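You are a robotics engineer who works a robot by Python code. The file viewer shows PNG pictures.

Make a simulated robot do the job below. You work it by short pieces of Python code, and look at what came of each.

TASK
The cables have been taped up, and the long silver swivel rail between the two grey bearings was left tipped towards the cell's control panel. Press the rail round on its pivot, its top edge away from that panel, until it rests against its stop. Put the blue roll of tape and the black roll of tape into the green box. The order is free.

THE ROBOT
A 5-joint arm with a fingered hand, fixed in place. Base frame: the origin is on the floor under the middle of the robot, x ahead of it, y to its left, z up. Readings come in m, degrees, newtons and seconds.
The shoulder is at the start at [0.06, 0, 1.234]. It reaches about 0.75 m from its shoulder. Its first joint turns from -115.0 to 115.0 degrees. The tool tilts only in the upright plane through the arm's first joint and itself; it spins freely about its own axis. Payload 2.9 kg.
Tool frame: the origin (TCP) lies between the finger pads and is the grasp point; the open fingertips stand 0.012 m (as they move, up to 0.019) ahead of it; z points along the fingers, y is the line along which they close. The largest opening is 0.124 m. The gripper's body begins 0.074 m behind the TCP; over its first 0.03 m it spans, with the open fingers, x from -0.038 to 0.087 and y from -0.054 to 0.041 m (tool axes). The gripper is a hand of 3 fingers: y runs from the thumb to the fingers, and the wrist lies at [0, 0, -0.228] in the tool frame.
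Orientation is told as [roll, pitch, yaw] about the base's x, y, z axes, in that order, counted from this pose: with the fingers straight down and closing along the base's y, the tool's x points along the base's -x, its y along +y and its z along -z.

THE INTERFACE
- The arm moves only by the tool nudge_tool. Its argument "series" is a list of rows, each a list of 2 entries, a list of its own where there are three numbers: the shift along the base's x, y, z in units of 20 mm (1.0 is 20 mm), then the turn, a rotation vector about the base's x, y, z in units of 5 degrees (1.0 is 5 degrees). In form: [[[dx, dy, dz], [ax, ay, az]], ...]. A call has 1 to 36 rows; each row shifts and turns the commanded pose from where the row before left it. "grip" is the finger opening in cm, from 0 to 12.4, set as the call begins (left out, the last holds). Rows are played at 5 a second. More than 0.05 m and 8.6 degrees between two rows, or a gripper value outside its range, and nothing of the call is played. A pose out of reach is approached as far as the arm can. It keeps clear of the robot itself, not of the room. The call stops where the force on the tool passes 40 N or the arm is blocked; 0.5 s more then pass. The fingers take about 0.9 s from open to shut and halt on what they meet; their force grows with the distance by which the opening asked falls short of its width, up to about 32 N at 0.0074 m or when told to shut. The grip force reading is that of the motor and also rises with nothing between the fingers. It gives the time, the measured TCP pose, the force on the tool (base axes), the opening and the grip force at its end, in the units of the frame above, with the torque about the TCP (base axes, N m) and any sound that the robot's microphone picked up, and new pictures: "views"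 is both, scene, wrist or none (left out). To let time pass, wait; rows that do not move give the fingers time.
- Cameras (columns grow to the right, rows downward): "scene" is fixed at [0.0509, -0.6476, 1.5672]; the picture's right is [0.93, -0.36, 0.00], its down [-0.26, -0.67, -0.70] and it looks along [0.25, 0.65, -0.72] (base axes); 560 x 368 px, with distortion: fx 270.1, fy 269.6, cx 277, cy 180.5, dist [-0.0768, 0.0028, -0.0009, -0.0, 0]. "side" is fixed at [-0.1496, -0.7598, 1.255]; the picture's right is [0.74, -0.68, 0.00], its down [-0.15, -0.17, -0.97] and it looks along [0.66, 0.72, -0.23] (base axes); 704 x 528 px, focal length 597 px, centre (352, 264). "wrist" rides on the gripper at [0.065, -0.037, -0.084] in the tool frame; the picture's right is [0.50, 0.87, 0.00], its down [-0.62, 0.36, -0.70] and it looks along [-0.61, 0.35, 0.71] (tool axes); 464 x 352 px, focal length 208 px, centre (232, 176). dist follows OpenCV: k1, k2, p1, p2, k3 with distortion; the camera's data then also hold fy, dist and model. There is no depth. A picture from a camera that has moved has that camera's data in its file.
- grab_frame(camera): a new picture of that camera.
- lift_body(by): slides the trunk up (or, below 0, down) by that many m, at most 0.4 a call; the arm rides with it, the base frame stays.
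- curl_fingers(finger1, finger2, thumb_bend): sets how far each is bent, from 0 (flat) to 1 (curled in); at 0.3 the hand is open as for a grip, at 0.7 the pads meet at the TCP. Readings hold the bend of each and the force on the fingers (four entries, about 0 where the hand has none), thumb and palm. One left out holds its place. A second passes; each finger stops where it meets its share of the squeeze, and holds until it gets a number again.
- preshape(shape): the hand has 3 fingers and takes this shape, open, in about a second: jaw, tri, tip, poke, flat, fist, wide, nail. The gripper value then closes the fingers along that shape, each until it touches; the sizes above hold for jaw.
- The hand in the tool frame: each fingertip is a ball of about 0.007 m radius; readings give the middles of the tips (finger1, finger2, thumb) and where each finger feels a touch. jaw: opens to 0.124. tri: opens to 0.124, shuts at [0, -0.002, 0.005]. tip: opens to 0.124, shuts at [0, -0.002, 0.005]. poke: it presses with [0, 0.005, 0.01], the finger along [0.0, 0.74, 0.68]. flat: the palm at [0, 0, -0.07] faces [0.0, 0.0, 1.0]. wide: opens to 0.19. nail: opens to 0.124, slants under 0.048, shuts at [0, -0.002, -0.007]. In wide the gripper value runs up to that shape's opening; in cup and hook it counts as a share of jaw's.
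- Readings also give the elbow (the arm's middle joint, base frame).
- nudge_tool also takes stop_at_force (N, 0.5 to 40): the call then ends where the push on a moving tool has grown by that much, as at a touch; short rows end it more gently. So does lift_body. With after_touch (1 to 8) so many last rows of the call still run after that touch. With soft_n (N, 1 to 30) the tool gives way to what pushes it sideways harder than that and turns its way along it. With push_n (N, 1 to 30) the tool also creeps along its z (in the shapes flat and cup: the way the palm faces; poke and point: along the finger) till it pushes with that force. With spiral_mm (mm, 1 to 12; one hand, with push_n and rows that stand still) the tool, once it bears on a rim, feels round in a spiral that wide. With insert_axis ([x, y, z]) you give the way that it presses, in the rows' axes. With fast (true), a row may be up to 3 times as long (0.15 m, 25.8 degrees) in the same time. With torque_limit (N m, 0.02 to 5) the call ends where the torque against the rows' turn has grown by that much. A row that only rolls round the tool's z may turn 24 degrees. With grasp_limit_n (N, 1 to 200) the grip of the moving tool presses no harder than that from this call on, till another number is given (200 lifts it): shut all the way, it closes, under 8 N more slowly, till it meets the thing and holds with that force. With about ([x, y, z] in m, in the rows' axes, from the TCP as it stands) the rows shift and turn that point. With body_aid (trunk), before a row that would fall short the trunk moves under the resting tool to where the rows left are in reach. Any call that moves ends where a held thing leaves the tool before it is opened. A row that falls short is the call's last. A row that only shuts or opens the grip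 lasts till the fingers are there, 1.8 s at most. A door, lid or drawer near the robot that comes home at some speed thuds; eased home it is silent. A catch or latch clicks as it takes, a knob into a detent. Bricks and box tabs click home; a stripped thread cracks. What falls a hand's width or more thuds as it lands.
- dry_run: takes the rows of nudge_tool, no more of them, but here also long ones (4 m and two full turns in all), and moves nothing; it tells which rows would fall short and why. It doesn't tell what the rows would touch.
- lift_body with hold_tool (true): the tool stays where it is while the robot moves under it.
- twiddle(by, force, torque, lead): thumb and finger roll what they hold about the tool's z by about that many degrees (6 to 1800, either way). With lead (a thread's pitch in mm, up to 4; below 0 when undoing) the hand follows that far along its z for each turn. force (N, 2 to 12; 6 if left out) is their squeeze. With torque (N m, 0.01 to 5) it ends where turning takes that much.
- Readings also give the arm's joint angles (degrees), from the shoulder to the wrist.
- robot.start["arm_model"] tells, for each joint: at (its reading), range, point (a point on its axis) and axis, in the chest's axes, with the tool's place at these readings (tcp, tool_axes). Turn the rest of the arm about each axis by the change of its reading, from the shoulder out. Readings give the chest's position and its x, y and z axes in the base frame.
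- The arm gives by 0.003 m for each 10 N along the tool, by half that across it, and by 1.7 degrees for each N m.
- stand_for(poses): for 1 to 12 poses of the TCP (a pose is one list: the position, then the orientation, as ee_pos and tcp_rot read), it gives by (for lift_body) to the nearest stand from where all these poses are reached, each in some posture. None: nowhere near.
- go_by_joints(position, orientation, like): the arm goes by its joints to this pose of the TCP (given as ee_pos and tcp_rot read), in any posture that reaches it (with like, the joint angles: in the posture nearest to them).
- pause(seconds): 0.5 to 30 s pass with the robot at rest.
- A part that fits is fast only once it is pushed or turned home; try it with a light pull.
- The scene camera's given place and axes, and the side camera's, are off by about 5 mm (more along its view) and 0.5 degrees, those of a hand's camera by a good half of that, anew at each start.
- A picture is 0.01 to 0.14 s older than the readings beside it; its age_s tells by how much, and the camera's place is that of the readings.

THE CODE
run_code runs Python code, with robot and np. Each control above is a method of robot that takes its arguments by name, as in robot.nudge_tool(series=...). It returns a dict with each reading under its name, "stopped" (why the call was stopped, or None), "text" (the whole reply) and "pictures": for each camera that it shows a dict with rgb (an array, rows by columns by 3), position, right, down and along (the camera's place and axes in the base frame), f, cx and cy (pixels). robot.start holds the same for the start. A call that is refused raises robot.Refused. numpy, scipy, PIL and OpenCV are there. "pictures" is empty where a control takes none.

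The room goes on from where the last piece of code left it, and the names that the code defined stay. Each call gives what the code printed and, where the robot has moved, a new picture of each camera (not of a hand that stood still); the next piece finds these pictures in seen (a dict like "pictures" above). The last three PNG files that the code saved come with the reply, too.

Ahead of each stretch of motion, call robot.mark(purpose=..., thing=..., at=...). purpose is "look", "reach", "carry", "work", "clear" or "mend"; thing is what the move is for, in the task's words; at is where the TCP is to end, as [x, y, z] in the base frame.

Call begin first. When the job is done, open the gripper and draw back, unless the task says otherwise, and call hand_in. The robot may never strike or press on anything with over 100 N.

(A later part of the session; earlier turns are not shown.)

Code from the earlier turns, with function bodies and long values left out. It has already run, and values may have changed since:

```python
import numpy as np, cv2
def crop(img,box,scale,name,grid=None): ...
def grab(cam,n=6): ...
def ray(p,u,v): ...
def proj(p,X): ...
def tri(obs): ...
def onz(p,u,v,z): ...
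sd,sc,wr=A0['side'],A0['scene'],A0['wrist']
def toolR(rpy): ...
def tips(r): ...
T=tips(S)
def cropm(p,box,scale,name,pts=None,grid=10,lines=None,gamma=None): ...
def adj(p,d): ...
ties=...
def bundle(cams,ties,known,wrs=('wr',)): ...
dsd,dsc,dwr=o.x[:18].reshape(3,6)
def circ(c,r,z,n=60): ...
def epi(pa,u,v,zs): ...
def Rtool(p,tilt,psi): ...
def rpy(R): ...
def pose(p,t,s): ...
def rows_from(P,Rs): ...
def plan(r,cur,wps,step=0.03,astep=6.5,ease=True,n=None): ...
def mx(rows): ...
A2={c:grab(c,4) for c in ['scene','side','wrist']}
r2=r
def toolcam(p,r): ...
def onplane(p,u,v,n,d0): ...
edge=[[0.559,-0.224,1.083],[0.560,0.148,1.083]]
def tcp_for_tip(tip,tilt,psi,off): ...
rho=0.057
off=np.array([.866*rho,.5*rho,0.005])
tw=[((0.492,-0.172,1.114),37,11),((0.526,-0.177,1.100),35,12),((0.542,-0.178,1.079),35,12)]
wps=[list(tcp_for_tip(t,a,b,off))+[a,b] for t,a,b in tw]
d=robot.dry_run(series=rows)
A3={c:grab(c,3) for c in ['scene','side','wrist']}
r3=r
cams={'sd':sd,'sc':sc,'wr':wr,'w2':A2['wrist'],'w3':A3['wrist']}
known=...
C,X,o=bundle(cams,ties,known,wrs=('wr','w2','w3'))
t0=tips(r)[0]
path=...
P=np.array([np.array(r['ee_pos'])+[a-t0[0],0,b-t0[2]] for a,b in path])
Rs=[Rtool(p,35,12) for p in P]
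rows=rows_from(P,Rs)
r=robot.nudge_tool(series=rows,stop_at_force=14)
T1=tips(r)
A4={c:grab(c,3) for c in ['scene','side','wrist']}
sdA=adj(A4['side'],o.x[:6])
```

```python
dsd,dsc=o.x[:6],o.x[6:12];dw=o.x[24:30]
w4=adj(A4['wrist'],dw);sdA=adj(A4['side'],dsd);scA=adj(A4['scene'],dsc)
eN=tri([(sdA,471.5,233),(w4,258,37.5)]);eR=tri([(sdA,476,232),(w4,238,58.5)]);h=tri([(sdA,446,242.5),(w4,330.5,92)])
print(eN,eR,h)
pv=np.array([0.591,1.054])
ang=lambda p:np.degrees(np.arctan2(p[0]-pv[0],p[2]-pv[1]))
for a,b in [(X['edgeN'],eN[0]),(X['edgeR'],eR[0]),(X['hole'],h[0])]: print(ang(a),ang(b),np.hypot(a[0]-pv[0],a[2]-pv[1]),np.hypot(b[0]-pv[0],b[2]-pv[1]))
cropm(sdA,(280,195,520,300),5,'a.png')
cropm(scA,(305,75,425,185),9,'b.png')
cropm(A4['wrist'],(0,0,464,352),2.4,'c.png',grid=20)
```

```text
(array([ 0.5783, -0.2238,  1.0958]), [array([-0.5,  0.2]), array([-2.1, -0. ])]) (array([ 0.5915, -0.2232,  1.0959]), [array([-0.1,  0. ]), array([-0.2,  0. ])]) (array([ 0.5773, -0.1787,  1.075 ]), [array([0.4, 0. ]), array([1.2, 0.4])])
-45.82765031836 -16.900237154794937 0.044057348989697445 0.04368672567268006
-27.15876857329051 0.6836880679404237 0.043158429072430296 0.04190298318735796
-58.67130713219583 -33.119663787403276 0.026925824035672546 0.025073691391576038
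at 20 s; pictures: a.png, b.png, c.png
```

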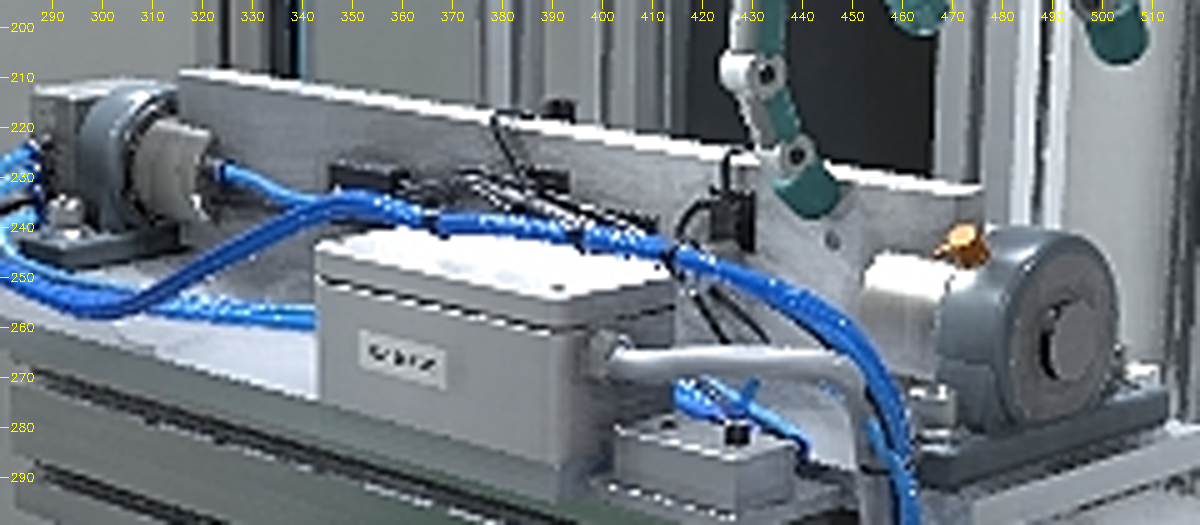

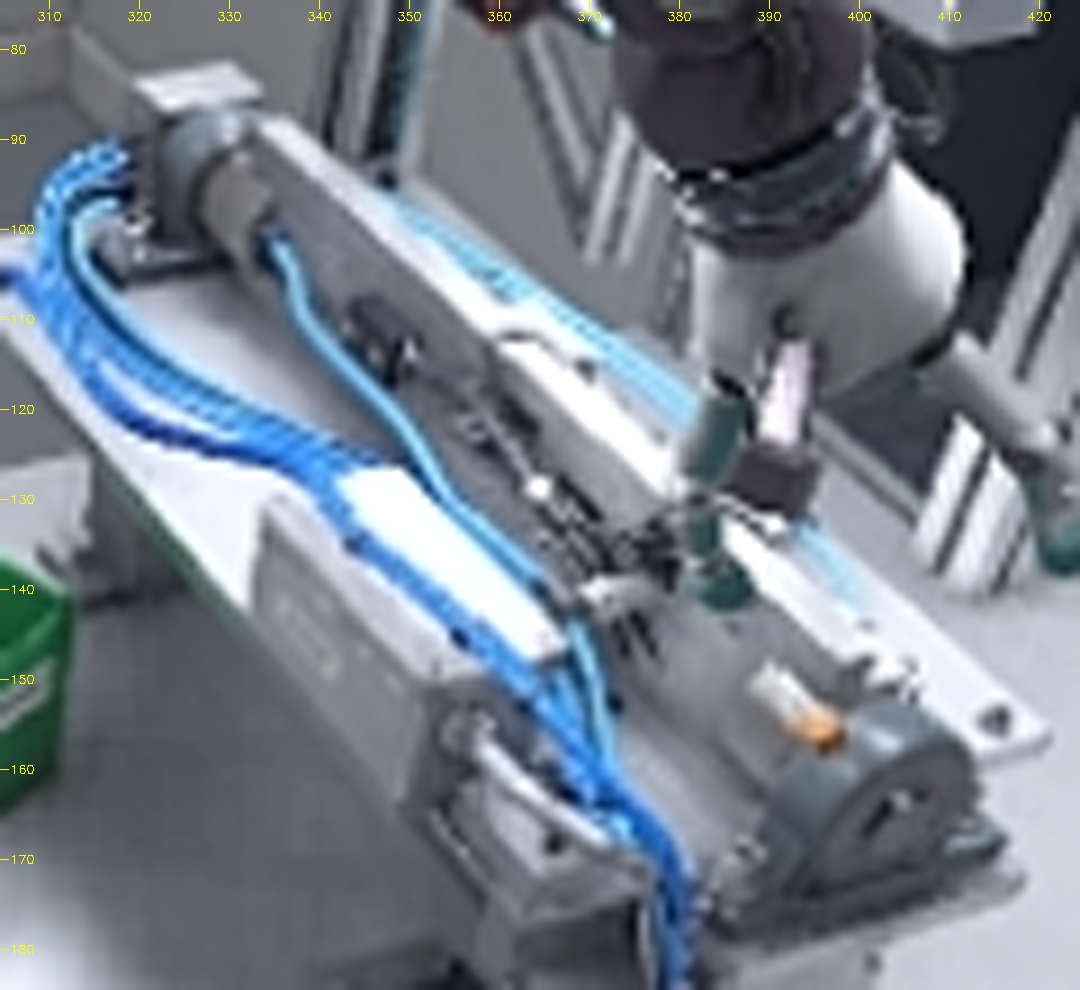

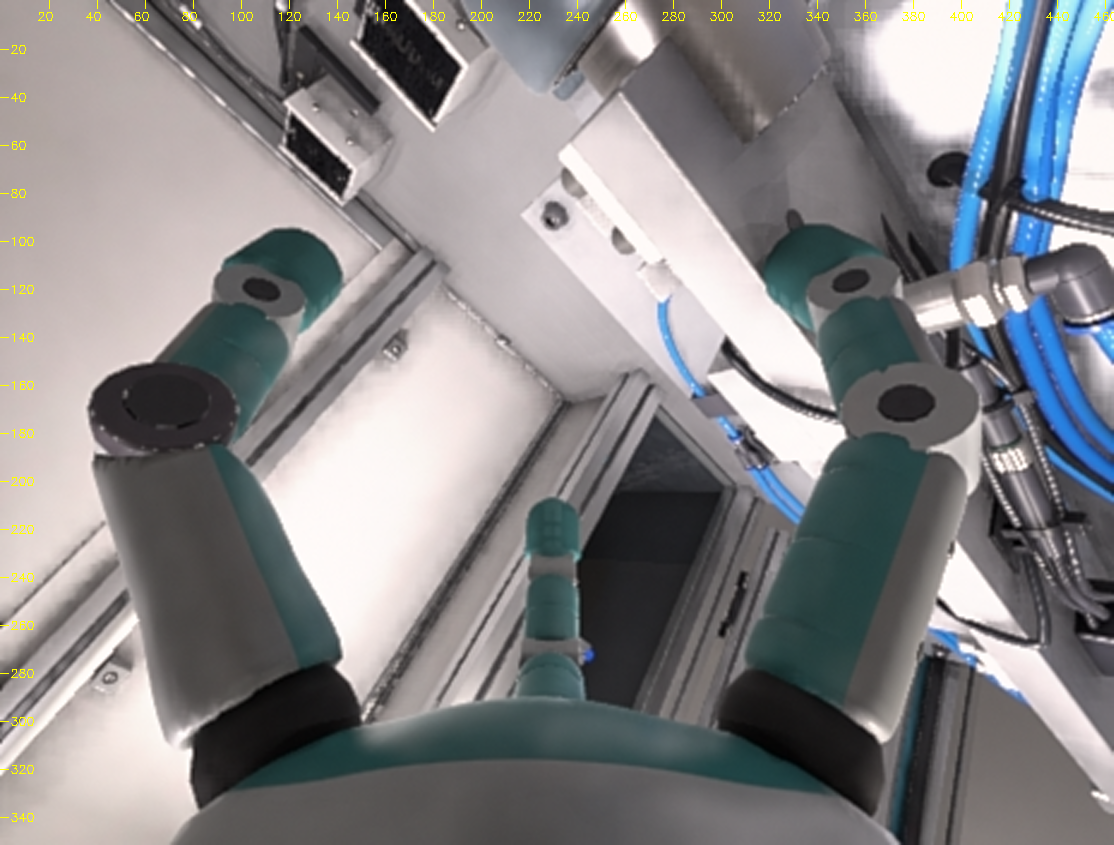

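```python
rows=[[[0.003/0.02,0,0.0003/0.02],[0,0,0]] for i in range(5)]
robot.mark(purpose='work',thing='the long silver swivel rail',at=[0.622,-0.192,1.127])
r=robot.nudge_tool(series=rows,stop_at_force=9)
print(r['stopped'],r['text'])
T1=tips(r);print(T1)
A5={c:grab(c,3) for c in ['scene','side','wrist']};r5=r
sdB=adj(A5['side'],dsd)
cropm(sdB,(400,180,530,300),8,'a.png',T1)
cropm(A5['wrist'],(180,10,440,250),4.5,'b.png',pts=list(T1),grid=20,gamma=1.6)
d=np.abs(A5['side']['rgb'].astype(int)-A4['side']['rgb'].astype(int)).astype(np.uint8)
crop(np.clip(d.astype(int)*3,0,255).astype(np.uint8),(280,195,520,300),5,'c.png')
```

```text
stopped in row 5: the force on the tool changed by as much as was asked; the commanded pose now lies on the row's line, as far along as the tool got t: 21.7
ee_pos: [0.6179, -0.191, 1.1234]
tcp_rot: [-18.2, -26.6, 17.3]
ft_force: [-16.2, -0.1, -4.0]
ft_torque: [-0.07, 0.42, 0.21]
gripper_width: 0.1011
finger_force: 0.0
shape: jaw
bend: [0.37, 0.38, 0.37]
finger forces: [16.5, 0.1, 0.0, 0.0, 0.0, 0.0]
fingertips: [[0.0497, 0.0282, 0.0036], [-0.0494, 0.0279, 0.0044], [-0.0005, -0.0576, 0.0052]]
touch: [[0.0473, 0.0279, 0.0057], -, -]
joint angles: [18.9, 52.9, 0.0, 62.5, 0.0, 33.0, -121.9]
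elbow: [0.2998, -0.0814, 1.3857]
joints allow a turn about the tool's z of: [290.0, -50.0]
trunk travel left (down, up): [-0.775, 0.215]
chest position: [-0.0024, -0.0002, 1.2337]
chest axes: [[1.0, 0.0001, 0.0024], [-0.0001, 1.0, -0.0003], [-0.0024, 0.0003, 1.0]]
stopped in row 5: the force on the tool changed by as much as was asked; the commanded pose now lies on the row's line, as far along as the tool got
[[ 0.57306627 -0.17808328  1.09021288]
 [ 0.65811216 -0.15215463  1.13399006]
 [ 0.62950252 -0.24639841  1.13529316]]
at 22 s; pictures: scene, wrist, side, a.png, b.png, c.png
```

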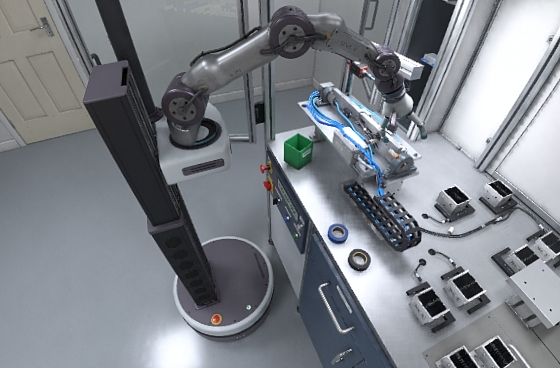

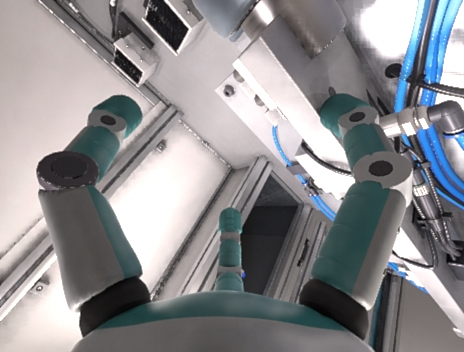

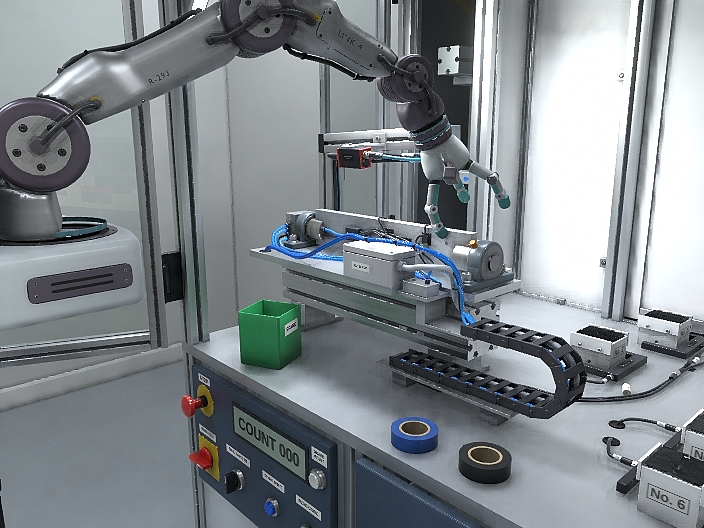

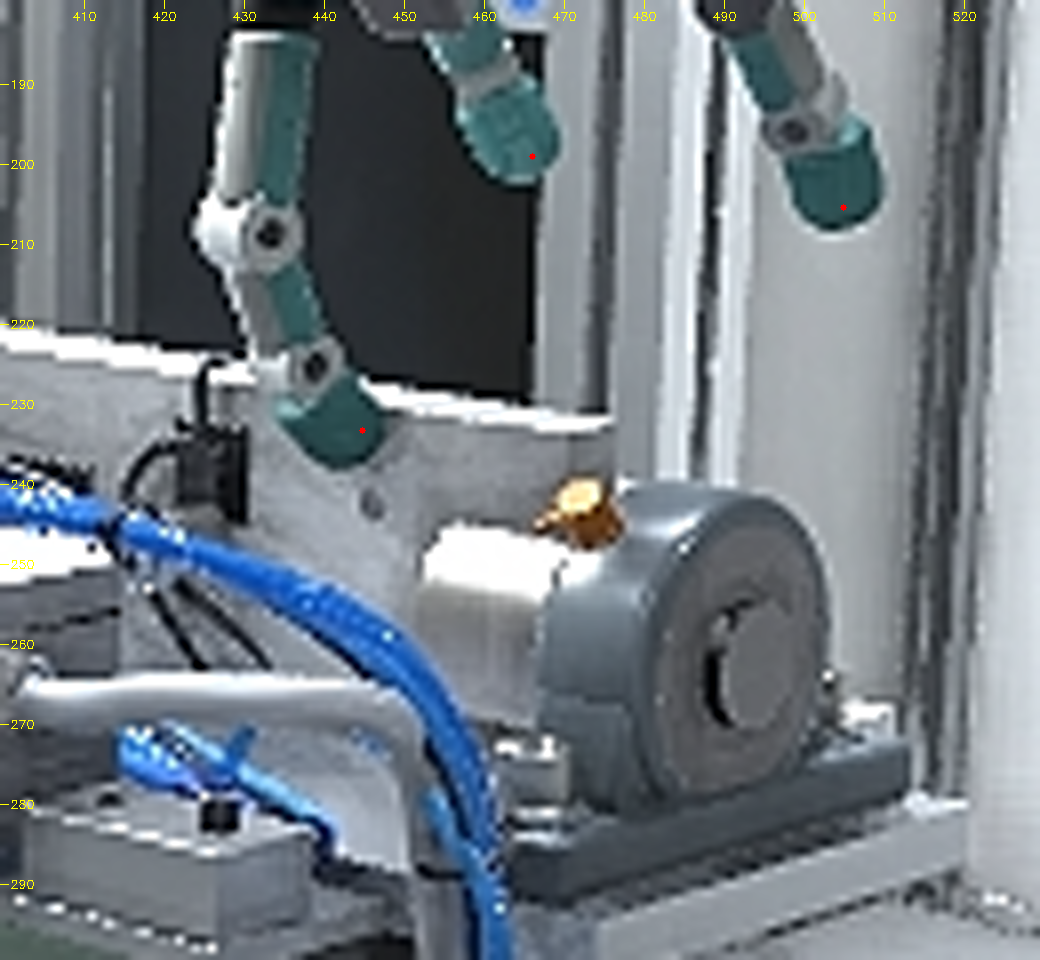

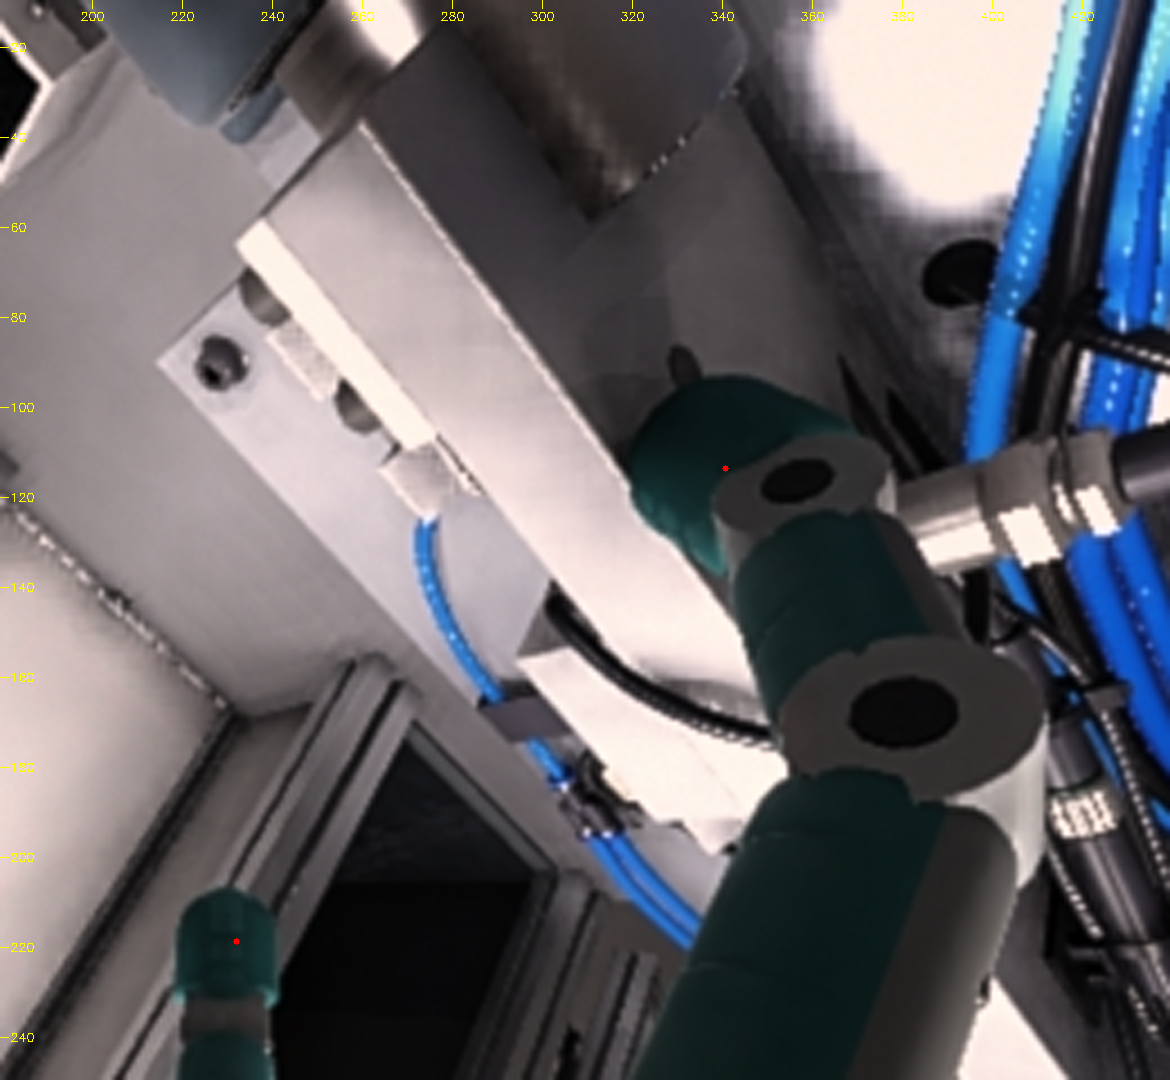

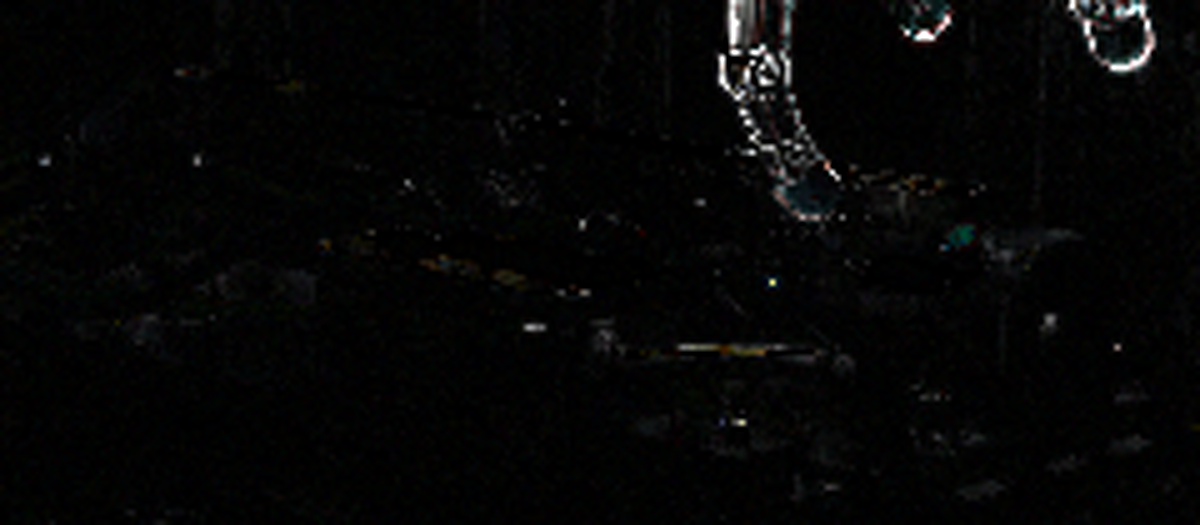

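```python
rc=dict(ee_pos=np.array(r['ee_pos'])+[0.004,0,0.002],tcp_rot=rpy(Rtool([0.625,-0.1936,1.125],35,12)))
rows1,Q=plan(rc,(35,12),[(0.600,-0.191,1.130,35,12),(0.575,-0.196,1.160,33,12)],step=0.016,ease=False)
rc2=dict(ee_pos=Q[-1,:3],tcp_rot=rpy(Rtool(Q[-1,:3],33,12)))
rows2,Q=plan(rc2,(33,12),[(0.53,-0.235,1.175,27,9),(0.445,-0.32,1.135,13,4),(0.396,-0.383,1.035,2,0)],step=0.036)
print(mx(rows1),mx(rows2));d=robot.dry_run(series=rows1+rows2);print(d['text'])
assert 'every row' in d['text']
robot.mark(purpose='reach',thing='the black roll of tape',at=[0.396,-0.383,0.935])
r=robot.nudge_tool(series=rows1+rows2,grip=9.5)
print(r['stopped'],r['text'])
```

```text
(4, np.float64(0.017643955082751458), np.float64(1.2017921008671397)) (11, np.float64(0.03712865193474157), np.float64(4.423498705048744))
every row is in reach
fingertips at the last pose, as now bent (base frame): [[0.348, -0.356, 1.032], [0.447, -0.357, 1.032], [0.399, -0.442, 1.033]]
None t: 25.6
ee_pos: [0.3987, -0.3852, 1.0363]
tcp_rot: [-0.6, -0.7, 0.2]
ft_force: [-0.1, 0.2, -0.2]
ft_torque: [0.03, 0.01, 0.05]
gripper_width: 0.0939
finger_force: 0.0
shape: jaw
bend: [0.4, 0.39, 0.4]
finger forces: [0.0, 0.0, 0.0, 0.0, 0.1, 0.1]
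fingertips: [[0.0455, 0.0268, 0.0047], [-0.0468, 0.0268, 0.0047], [0.0003, -0.0531, 0.0047]]
joint angles: [48.7, 68.3, 0.0, 41.7, 0.0, 69.1, -139.0]
elbow: [0.2466, -0.2166, 1.3126]
joints allow a turn about the tool's z of: [310.0, -30.0]
trunk travel left (down, up): [-0.775, 0.215]
chest position: [-0.0007, -0.0013, 1.2346]
chest axes: [[1.0, 0.0, -0.0006], [0.0, 1.0, 0.0006], [0.0006, -0.0006, 1.0]]
at 26 s; pictures: scene, wrist, side
```

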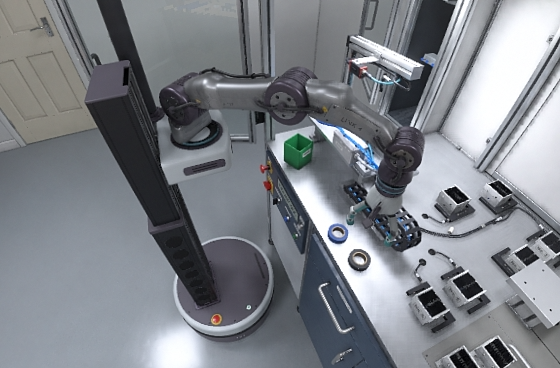

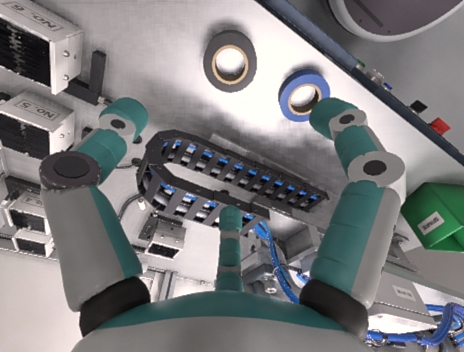

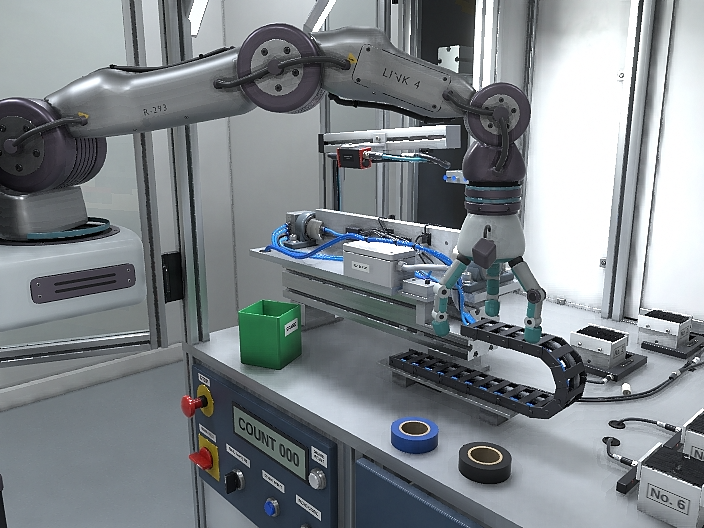

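```python
A6={c:grab(c,4) for c in ['scene','side','wrist']};r6=r
d=np.abs(A6['side']['rgb'].astype(int)-A5['side']['rgb'].astype(int))
crop(np.clip(d*3,0,255).astype(np.uint8),(280,195,520,300),4,'c.png')
w=A6['wrist']
def corecentre(p,c0,z,r_in=0.017,r_out=0.0205):
    # fit a ring of the bright card core around c0 on plane z
    img=p['rgb'].astype(np.float32)
    g=img[...,0]
    a=np.linspace(0,2*np.pi,72,endpoint=False)
    def samp(c,rr):
        uv=proj(p,np.c_[c[0]+rr*np.cos(a),c[1]+rr*np.sin(a),np.full(72,z)]).astype(np.float32)
        return cv2.remap(g,uv[None,:,0],uv[None,:,1],cv2.INTER_LINEAR)[0]
    best=[]
    for dx in np.arange(-.008,.0081,.0004):
        for dy in np.arange(-.008,.0081,.0004):
            c=np.array(c0[:2])+[dx,dy]
            best.append((np.mean(np.clip(samp(c,r_out-.0012)-samp(c,r_out+.0012),-60,120)),*c))
    return np.round(max(best),4)
for n in ['black','blue']: print(n,X[n],corecentre(w,X[n],0.870))
cb=corecentre(w,X['black'],0.870)[1:];cl=corecentre(w,X['blue'],0.870)[1:]
cropm(w,(130,10,350,230),5,'a.png',lines=[circ(c,rr,.87) for c in (cb,cl) for rr in (.0205,.031)],grid=20)
sdB=adj(A6['side'],dsd)
cropm(sdB,(420,240,600,430),5,'b.png',tips(r))
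```

```text
black [ 0.3999 -0.3896  0.8715] [95.4025  0.4023 -0.39  ]
blue [ 0.3869 -0.289   0.871 ] [70.469   0.3897 -0.291 ]
at 26 s; pictures: c.png, a.png, b.png
```

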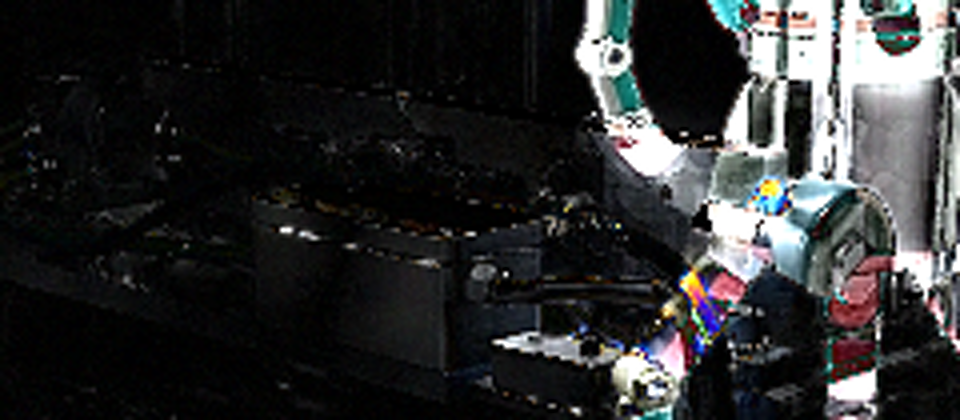

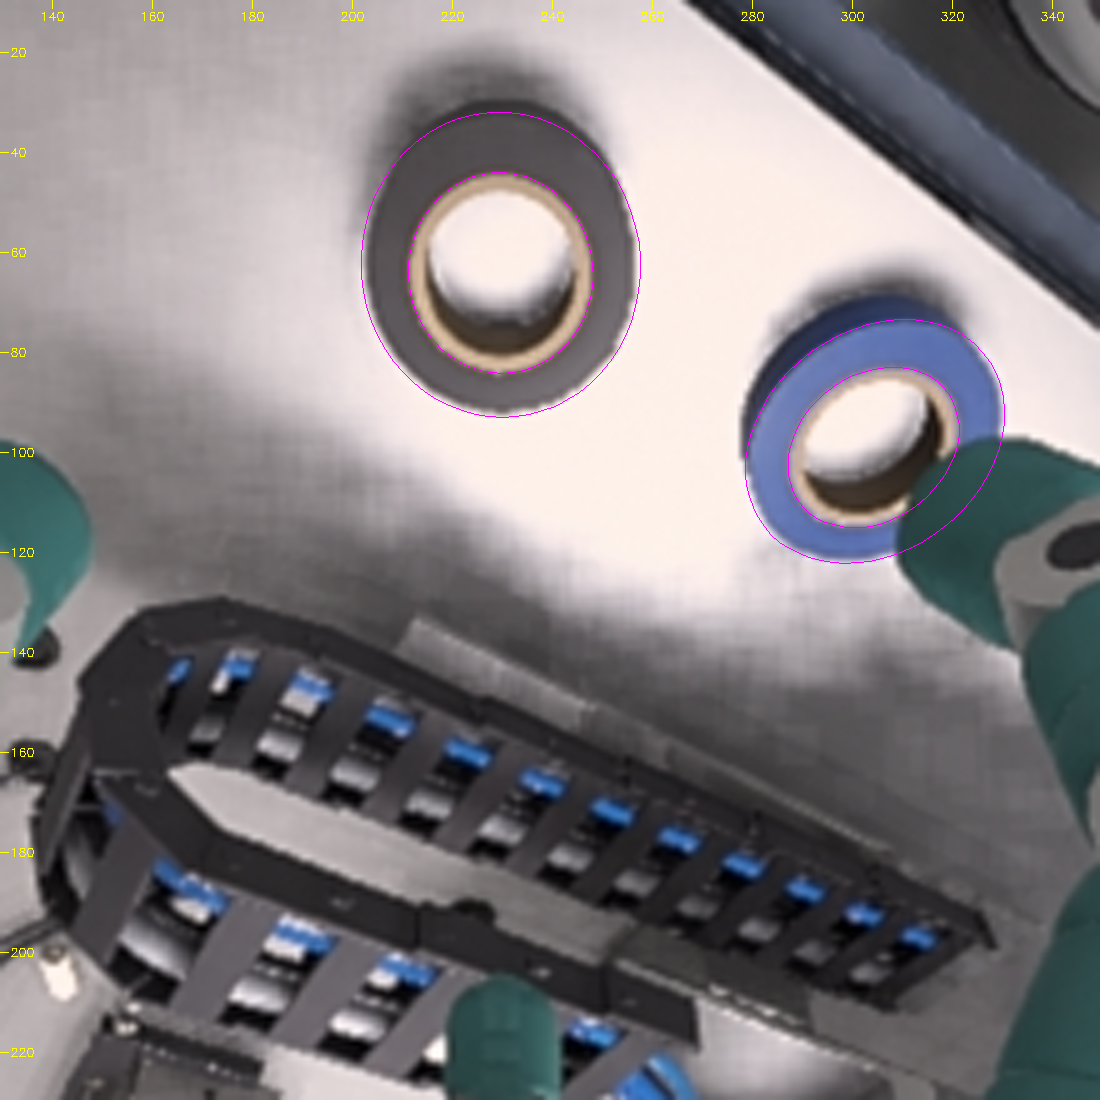

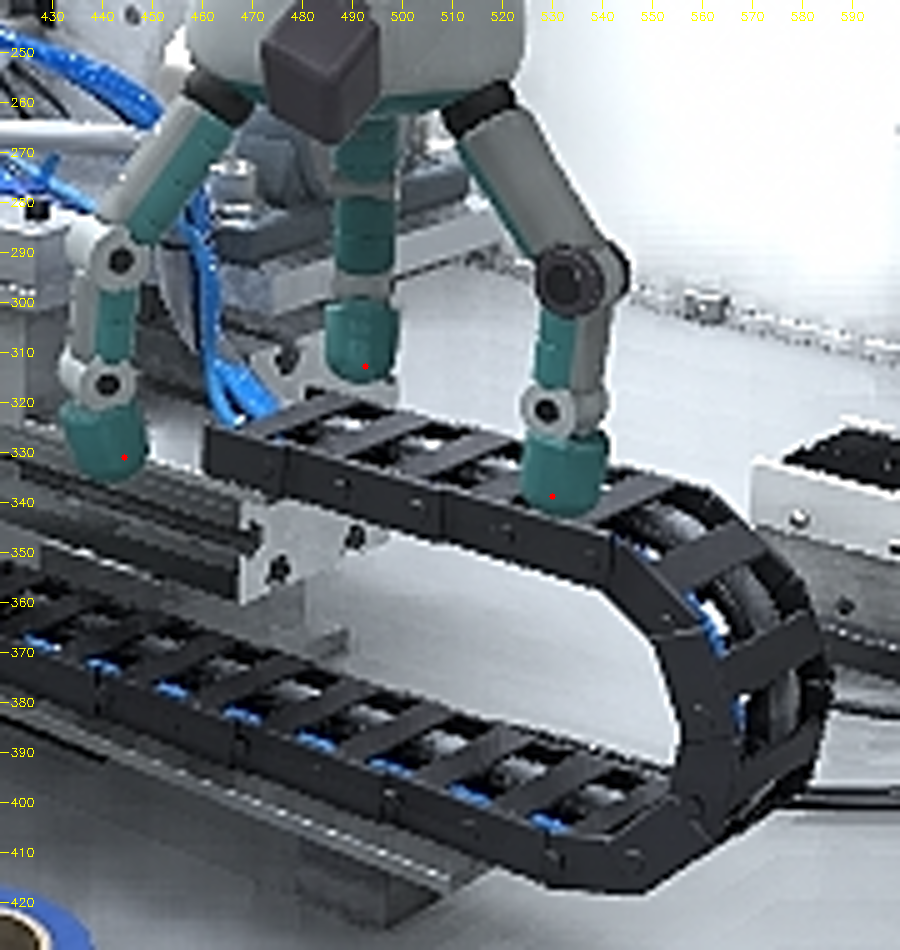

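```python
a=tri([(sdB,460.5,324.5),(w,269,217.5)]);b=tri([(sdB,509,417),(w,213,133)]);c_=tri([(sdB,541,346),(w,167,184)])
print(a,b,c_)
assert min(a[0][0],b[0][0],c_[0][0])>0.465
robot.mark(purpose='reach',thing='the black roll of tape',at=[0.399,-0.385,0.916])
r=robot.lift_body(by=-0.12)
print(r['stopped'],r['text'])
A7={c:grab(c,4) for c in ['side','wrist']};r7=r
w=A7['wrist']
for z in (0.867,0.870,0.873): print(z,corecentre(w,cb,z))
cb=corecentre(w,cb,0.870)[1:]
cropm(w,(100,10,380,260),4,'a.png',lines=[circ(cb,rr,.87) for rr in (.0205,.031)],grid=20)
sdB=adj(A7['side'],dsd)
cropm(sdB,(380,340,580,500),5,'b.png',tips(r),lines=[circ(cb,rr,.87) for rr in (.0205,.031)])
```

```text
(array([ 0.4817, -0.2876,  0.9893]), [array([2. , 0.6]), array([2.5, 0.5])]) (array([ 0.4813, -0.3692,  0.8846]), [array([ 0.4, -0.1]), array([ 0.4, -0.1])]) (array([ 0.4838, -0.405 ,  0.9925]), [array([ 0.3, -0.3]), array([ 0.5, -0.3])])
None t: 27.6
ee_pos: [0.3988, -0.3847, 0.9179]
tcp_rot: [-0.6, -0.7, 0.2]
ft_force: [0.2, 0.1, 0.2]
ft_torque: [0.0, 0.02, -0.03]
gripper_width: 0.0939
finger_force: 0.0
shape: jaw
bend: [0.4, 0.39, 0.4]
finger forces: [0.1, 0.0, 0.0, 0.2, 0.1, 0.0]
fingertips: [[0.0455, 0.0268, 0.0047], [-0.0468, 0.0268, 0.0047], [0.0003, -0.0531, 0.0047]]
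joint angles: [48.7, 68.0, 0.0, 42.3, 0.0, 68.7, -139.0]
elbow: [0.2479, -0.2136, 1.1942]
trunk travel left (down, up): [-0.655, 0.335]
chest position: [0.0008, -0.0001, 1.1151]
chest axes: [[1.0, 0.0, -0.0005], [0.0, 1.0, 0.0006], [0.0005, -0.0006, 1.0]]
0.867 [110.4994   0.4011  -0.3904]
0.87 [83.332   0.3995 -0.3908]
0.873 [53.6082  0.3963 -0.3916]
at 28 s; pictures: scene, wrist, side, a.png, b.png
```

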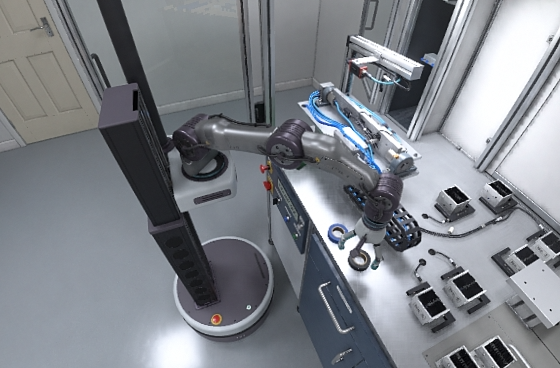

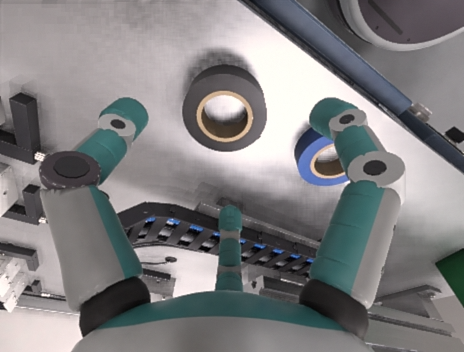

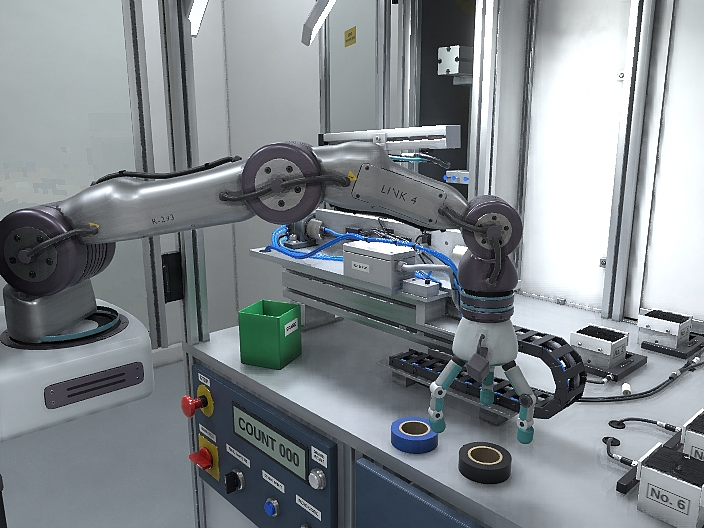

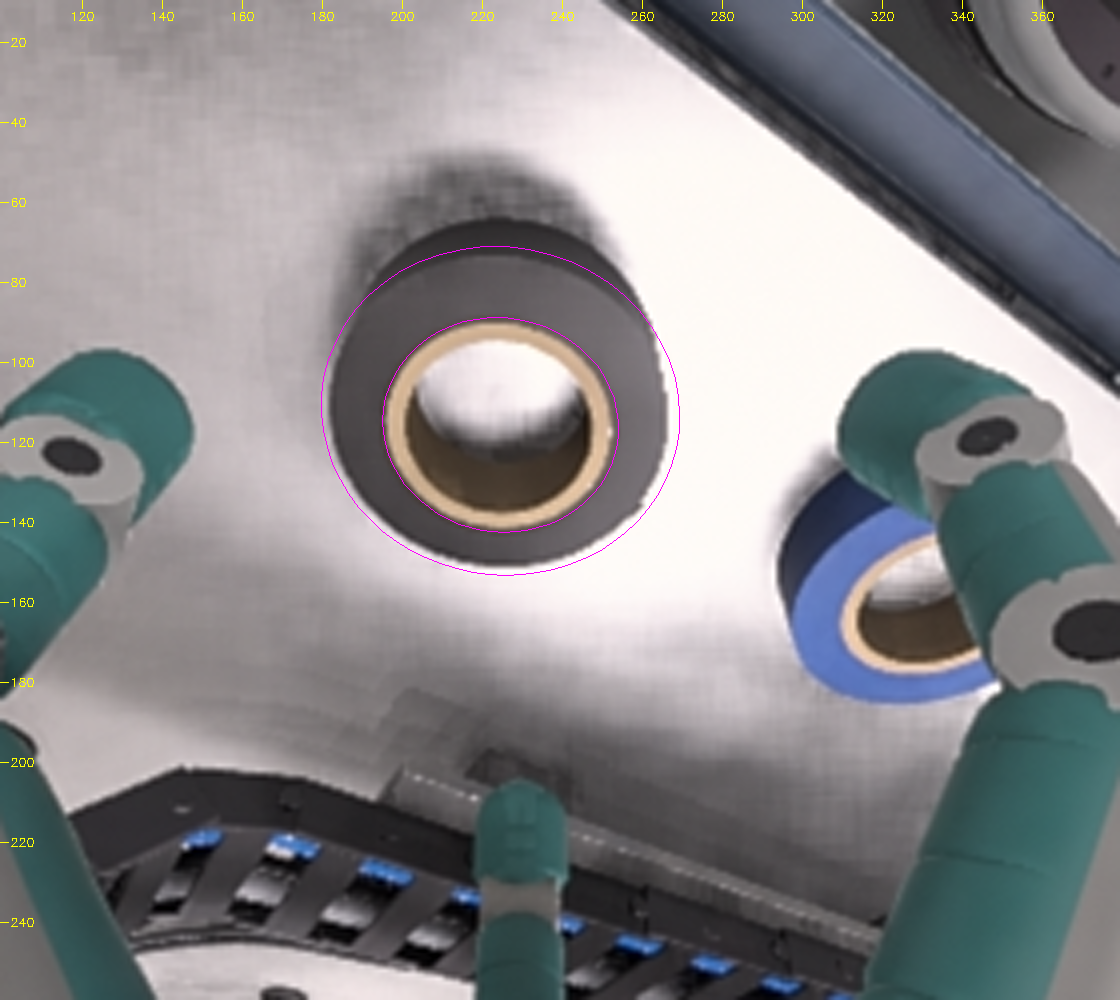

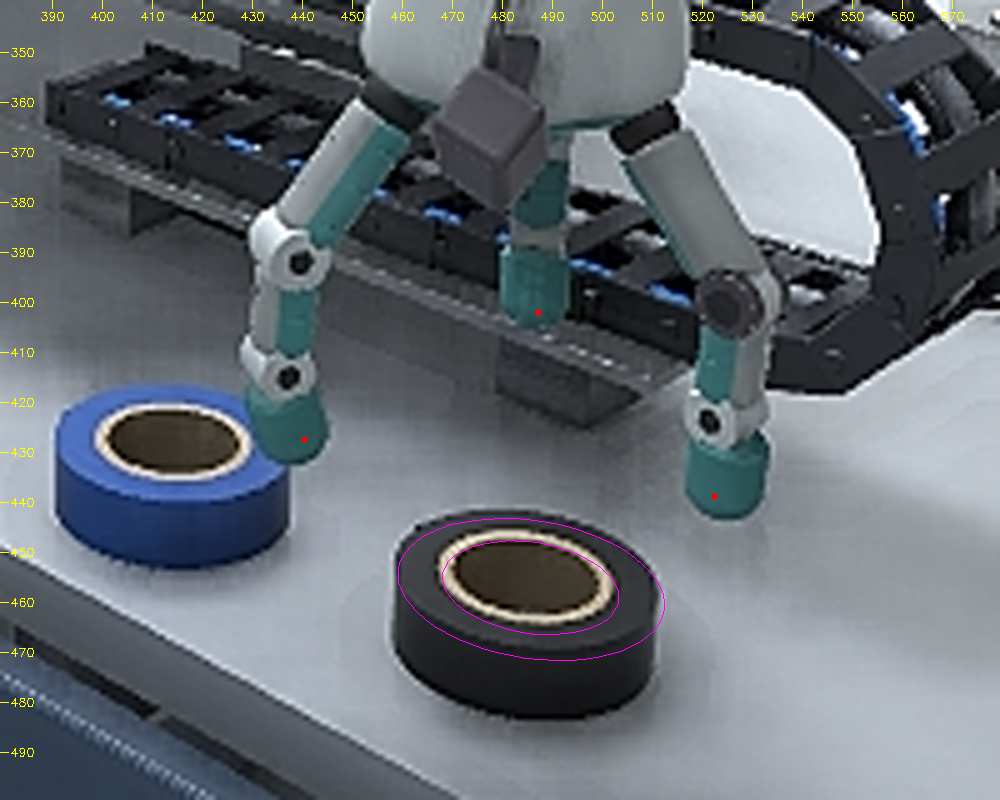

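```python
goal=(0.4015,-0.390,0.8675)
rows,Q=plan(r,(1,0),[(0.401,-0.3895,0.892,1,0),goal+(1,0)],step=0.013)
d=robot.dry_run(series=rows);print(mx(rows),d['text']);assert 'every row' in d['text']
robot.mark(purpose='reach',thing='the black roll of tape',at=list(goal))
r=robot.nudge_tool(series=rows,grip=8.4)
print(r['stopped'],r['text'])
assert r['stopped'] is None and np.linalg.norm(r['ft_force'])<3 and np.linalg.norm(np.array(r['ee_pos'])-goal)<0.005
r=robot.nudge_tool(series=[[[0,0,0],[0,0,0]]],grip=0,grasp_limit_n=14)
print(r['stopped'],r['text'])
A8={c:grab(c,2) for c in ['side','wrist']};r8=r
sdB=adj(A8['side'],dsd)
cropm(sdB,(420,380,560,500),7,'b.png',tips(r))
```

```text
(5, np.float64(0.012535239682614868), np.float64(0.25175988079499695)) every row is in reach
fingertips at the last pose, as now bent (base frame): [[0.356, -0.364, 0.861], [0.449, -0.364, 0.862], [0.402, -0.445, 0.862]]
None t: 29.0
ee_pos: [0.4012, -0.3893, 0.8653]
tcp_rot: [-0.5, -0.7, 0.2]
ft_force: [-0.4, 0.7, 0.3]
ft_torque: [-0.01, -0.02, 0.01]
gripper_width: 0.0826
finger_force: 0.1
shape: jaw
bend: [0.43, 0.43, 0.44]
finger forces: [0.0, 0.0, 0.1, 0.1, 0.0, 0.0]
fingertips: [[0.0417, 0.024, 0.0048], [-0.042, 0.024, 0.0055], [-0.0001, -0.0491, 0.005]]
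joint angles: [48.8, 76.1, 0.0, 37.2, 0.0, 65.7, -139.1]
elbow: [0.2534, -0.2205, 1.1519]
joints allow a turn about the tool's z of: [310.0, -30.0]
trunk travel left (down, up): [-0.655, 0.335]
chest position: [0.0009, -0.0002, 1.115]
chest axes: [[1.0, 0.0, -0.0006], [0.0, 1.0, 0.0006], [0.0006, -0.0006, 1.0]]
None t: 30.9
ee_pos: [0.401, -0.3894, 0.8656]
tcp_rot: [-0.6, -0.7, 0.2]
ft_force: [-0.6, -0.3, -0.6]
mean force: [0.18, -0.14, 0.25]
ft_torque: [-0.02, 0.0, -0.03]
gripper_width: 0.0558
finger_force: 13.6
shape: jaw
bend: [0.51, 0.53, 0.52]
finger forces: [12.9, 11.5, 0.1, 0.1, 12.4, 0.1]
fingertips: [[0.0314, 0.0183, 0.0055], [-0.0286, 0.0167, 0.005], [-0.0003, -0.0333, 0.0055]]
touch: [[0.0289, 0.0167, 0.0054], [-0.0261, 0.0159, 0.0047], [0.0011, -0.0317, 0.0047]]
joint angles: [48.8, 76.0, 0.0, 37.4, 0.0, 65.6, -139.2]
elbow: [0.2542, -0.22, 1.1565]
joints allow a turn about the tool's z of: [310.0, -30.0]
trunk travel left (down, up): [-0.655, 0.335]
chest position: [0.0009, -0.0002, 1.115]
chest axes: [[1.0, 0.0, -0.0007], [0.0, 1.0, 0.0006], [0.0007, -0.0006, 1.0]]
at 31 s; pictures: scene, wrist, side, b.png
```

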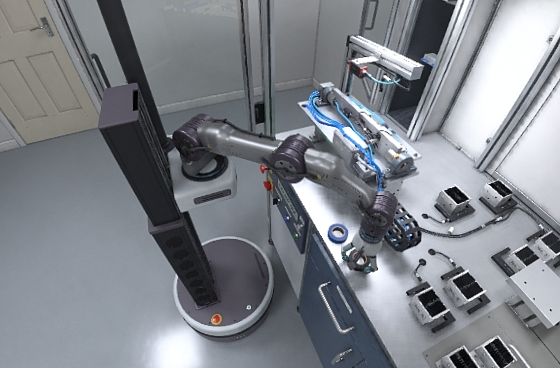

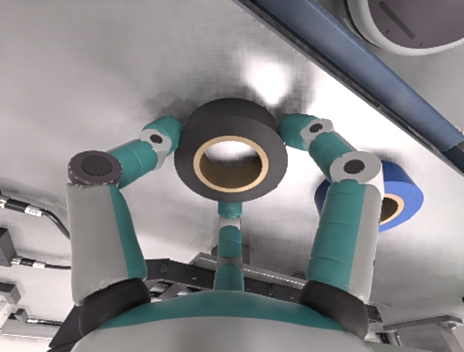

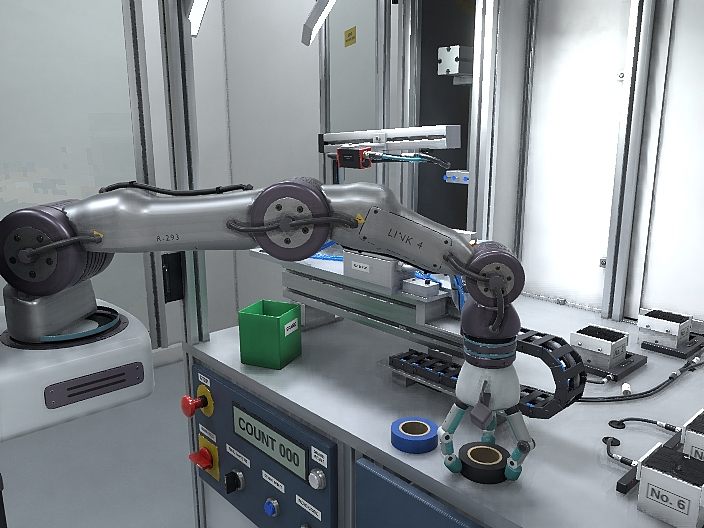

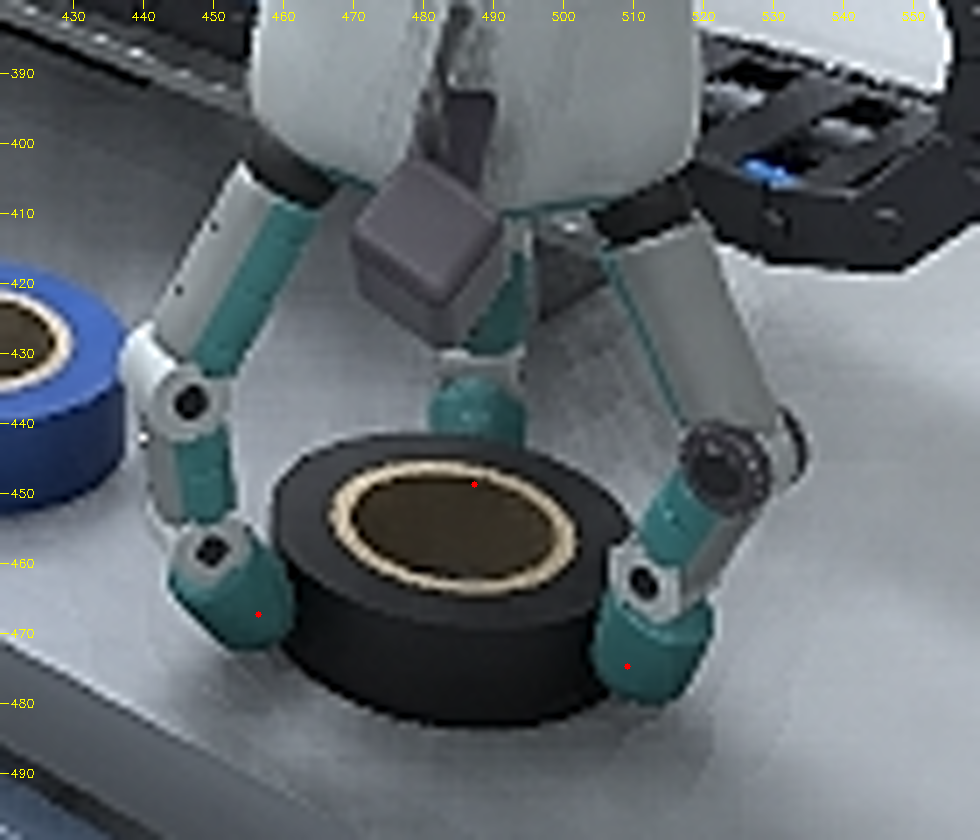

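```python
sd2,sc2=adj(sd,dsd),adj(sc,dsc)
print('post',[onz(sc2,*q,0.85).round(3) for q in [(269,140),(275,139)]],[onz(sd2,*q,0.85).round(3) for q in [(192,343),(209,340)]])
BC=np.mean([X[k] for k in('near','left','far','right')],0);print(BC)
goal=(0.412,0.072,0.987)
rows,Q=plan(r,(1,0),[(0.399,-0.387,0.895,1,0),(0.390,-0.33,0.955,0.5,3),(0.385,-0.17,0.995,0,14),(0.395,-0.01,1.0,0,26),goal+(0,30)],step=0.032)
d=robot.dry_run(series=rows);print(mx(rows),d['text']);assert 'every row' in d['text']
print(Q[:5].round(3))
robot.mark(purpose='carry',thing='the black roll of tape',at=[0.414,0.073,0.958])
r=robot.nudge_tool(series=rows)
print(r['stopped'],r['text'])
A9={c:grab(c,4) for c in ['scene','side','wrist']};r9=r
rim=np.array([X[k] for k in('near','left','far','right','near')])
def held(r,c=(0.0016,0.0005),zt=-0.004,rr=0.031):
    a=np.linspace(0,2*np.pi,50)
    return np.array(r['ee_pos'])+np.c_[c[0]+rr*np.cos(a),c[1]+rr*np.sin(a),np.full(50,zt)]@toolR(r['tcp_rot']).T
sdB=adj(A9['side'],dsd);scB=adj(A9['scene'],dsc)
cropm(sdB,(215,215,335,375),6,'a.png',tips(r),lines=[rim,held(r),held(r,zt=0.015)])
cropm(scB,(265,95,335,175),12,'b.png',tips(r),lines=[rim,held(r)])
cropm(A9['wrist'],(100,30,380,260),4,'c.png',lines=[rim,held(r)],grid=20)
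```

```text
post [array([0.355, 0.238, 0.85 ]), array([0.381, 0.235, 0.85 ])] [array([0.347, 0.238, 0.85 ]), array([0.379, 0.231, 0.85 ])]
[0.414025 0.073225 0.944475]
(21, np.float64(0.032319060007200584), np.float64(2.437766655719521)) every row is in reach
fingertips at the last pose, as now bent (base frame): [[0.376, 0.071, 0.983], [0.429, 0.1, 0.983], [0.43, 0.041, 0.983]]
[[ 0.401 -0.389  0.866  1.     0.   ]
 [ 0.4   -0.389  0.88   1.     0.   ]
 [ 0.399 -0.387  0.897  0.999  0.003]
 [ 0.397 -0.379  0.914  0.93   0.332]
 [ 0.394 -0.363  0.933  0.766  1.18 ]]
None t: 36.4
ee_pos: [0.412, 0.0701, 0.9874]
tcp_rot: [-0.2, -0.1, 29.6]
ft_force: [0.2, -0.8, 0.6]
ft_torque: [0.01, -0.03, 0.01]
gripper_width: 0.0561
finger_force: 13.8
shape: jaw
bend: [0.51, 0.53, 0.52]
finger forces: [13.7, 9.9, 0.0, 0.0, 12.4, 0.0]
fingertips: [[0.0303, 0.0178, 0.006], [-0.0288, 0.0163, 0.0051], [-0.0003, -0.0333, 0.0055]]
touch: [[0.0298, 0.0151, 0.0046], [-0.0246, 0.0161, 0.0049], [0.0007, -0.0318, 0.0046]]
joint angles: [-11.1, 29.8, 0.0, 105.0, 0.0, 45.0, -108.5]
elbow: [0.2301, 0.0339, 1.352]
joints allow a turn about the tool's z of: [280.0, -60.0]
trunk travel left (down, up): [-0.655, 0.335]
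chest position: [0.0004, 0.0014, 1.1148]
chest axes: [[1.0, 0.0, -0.0006], [0.0, 1.0, -0.0013], [0.0006, 0.0013, 1.0]]
at 36 s; pictures: scene, wrist, side, a.png, b.png, c.png
```

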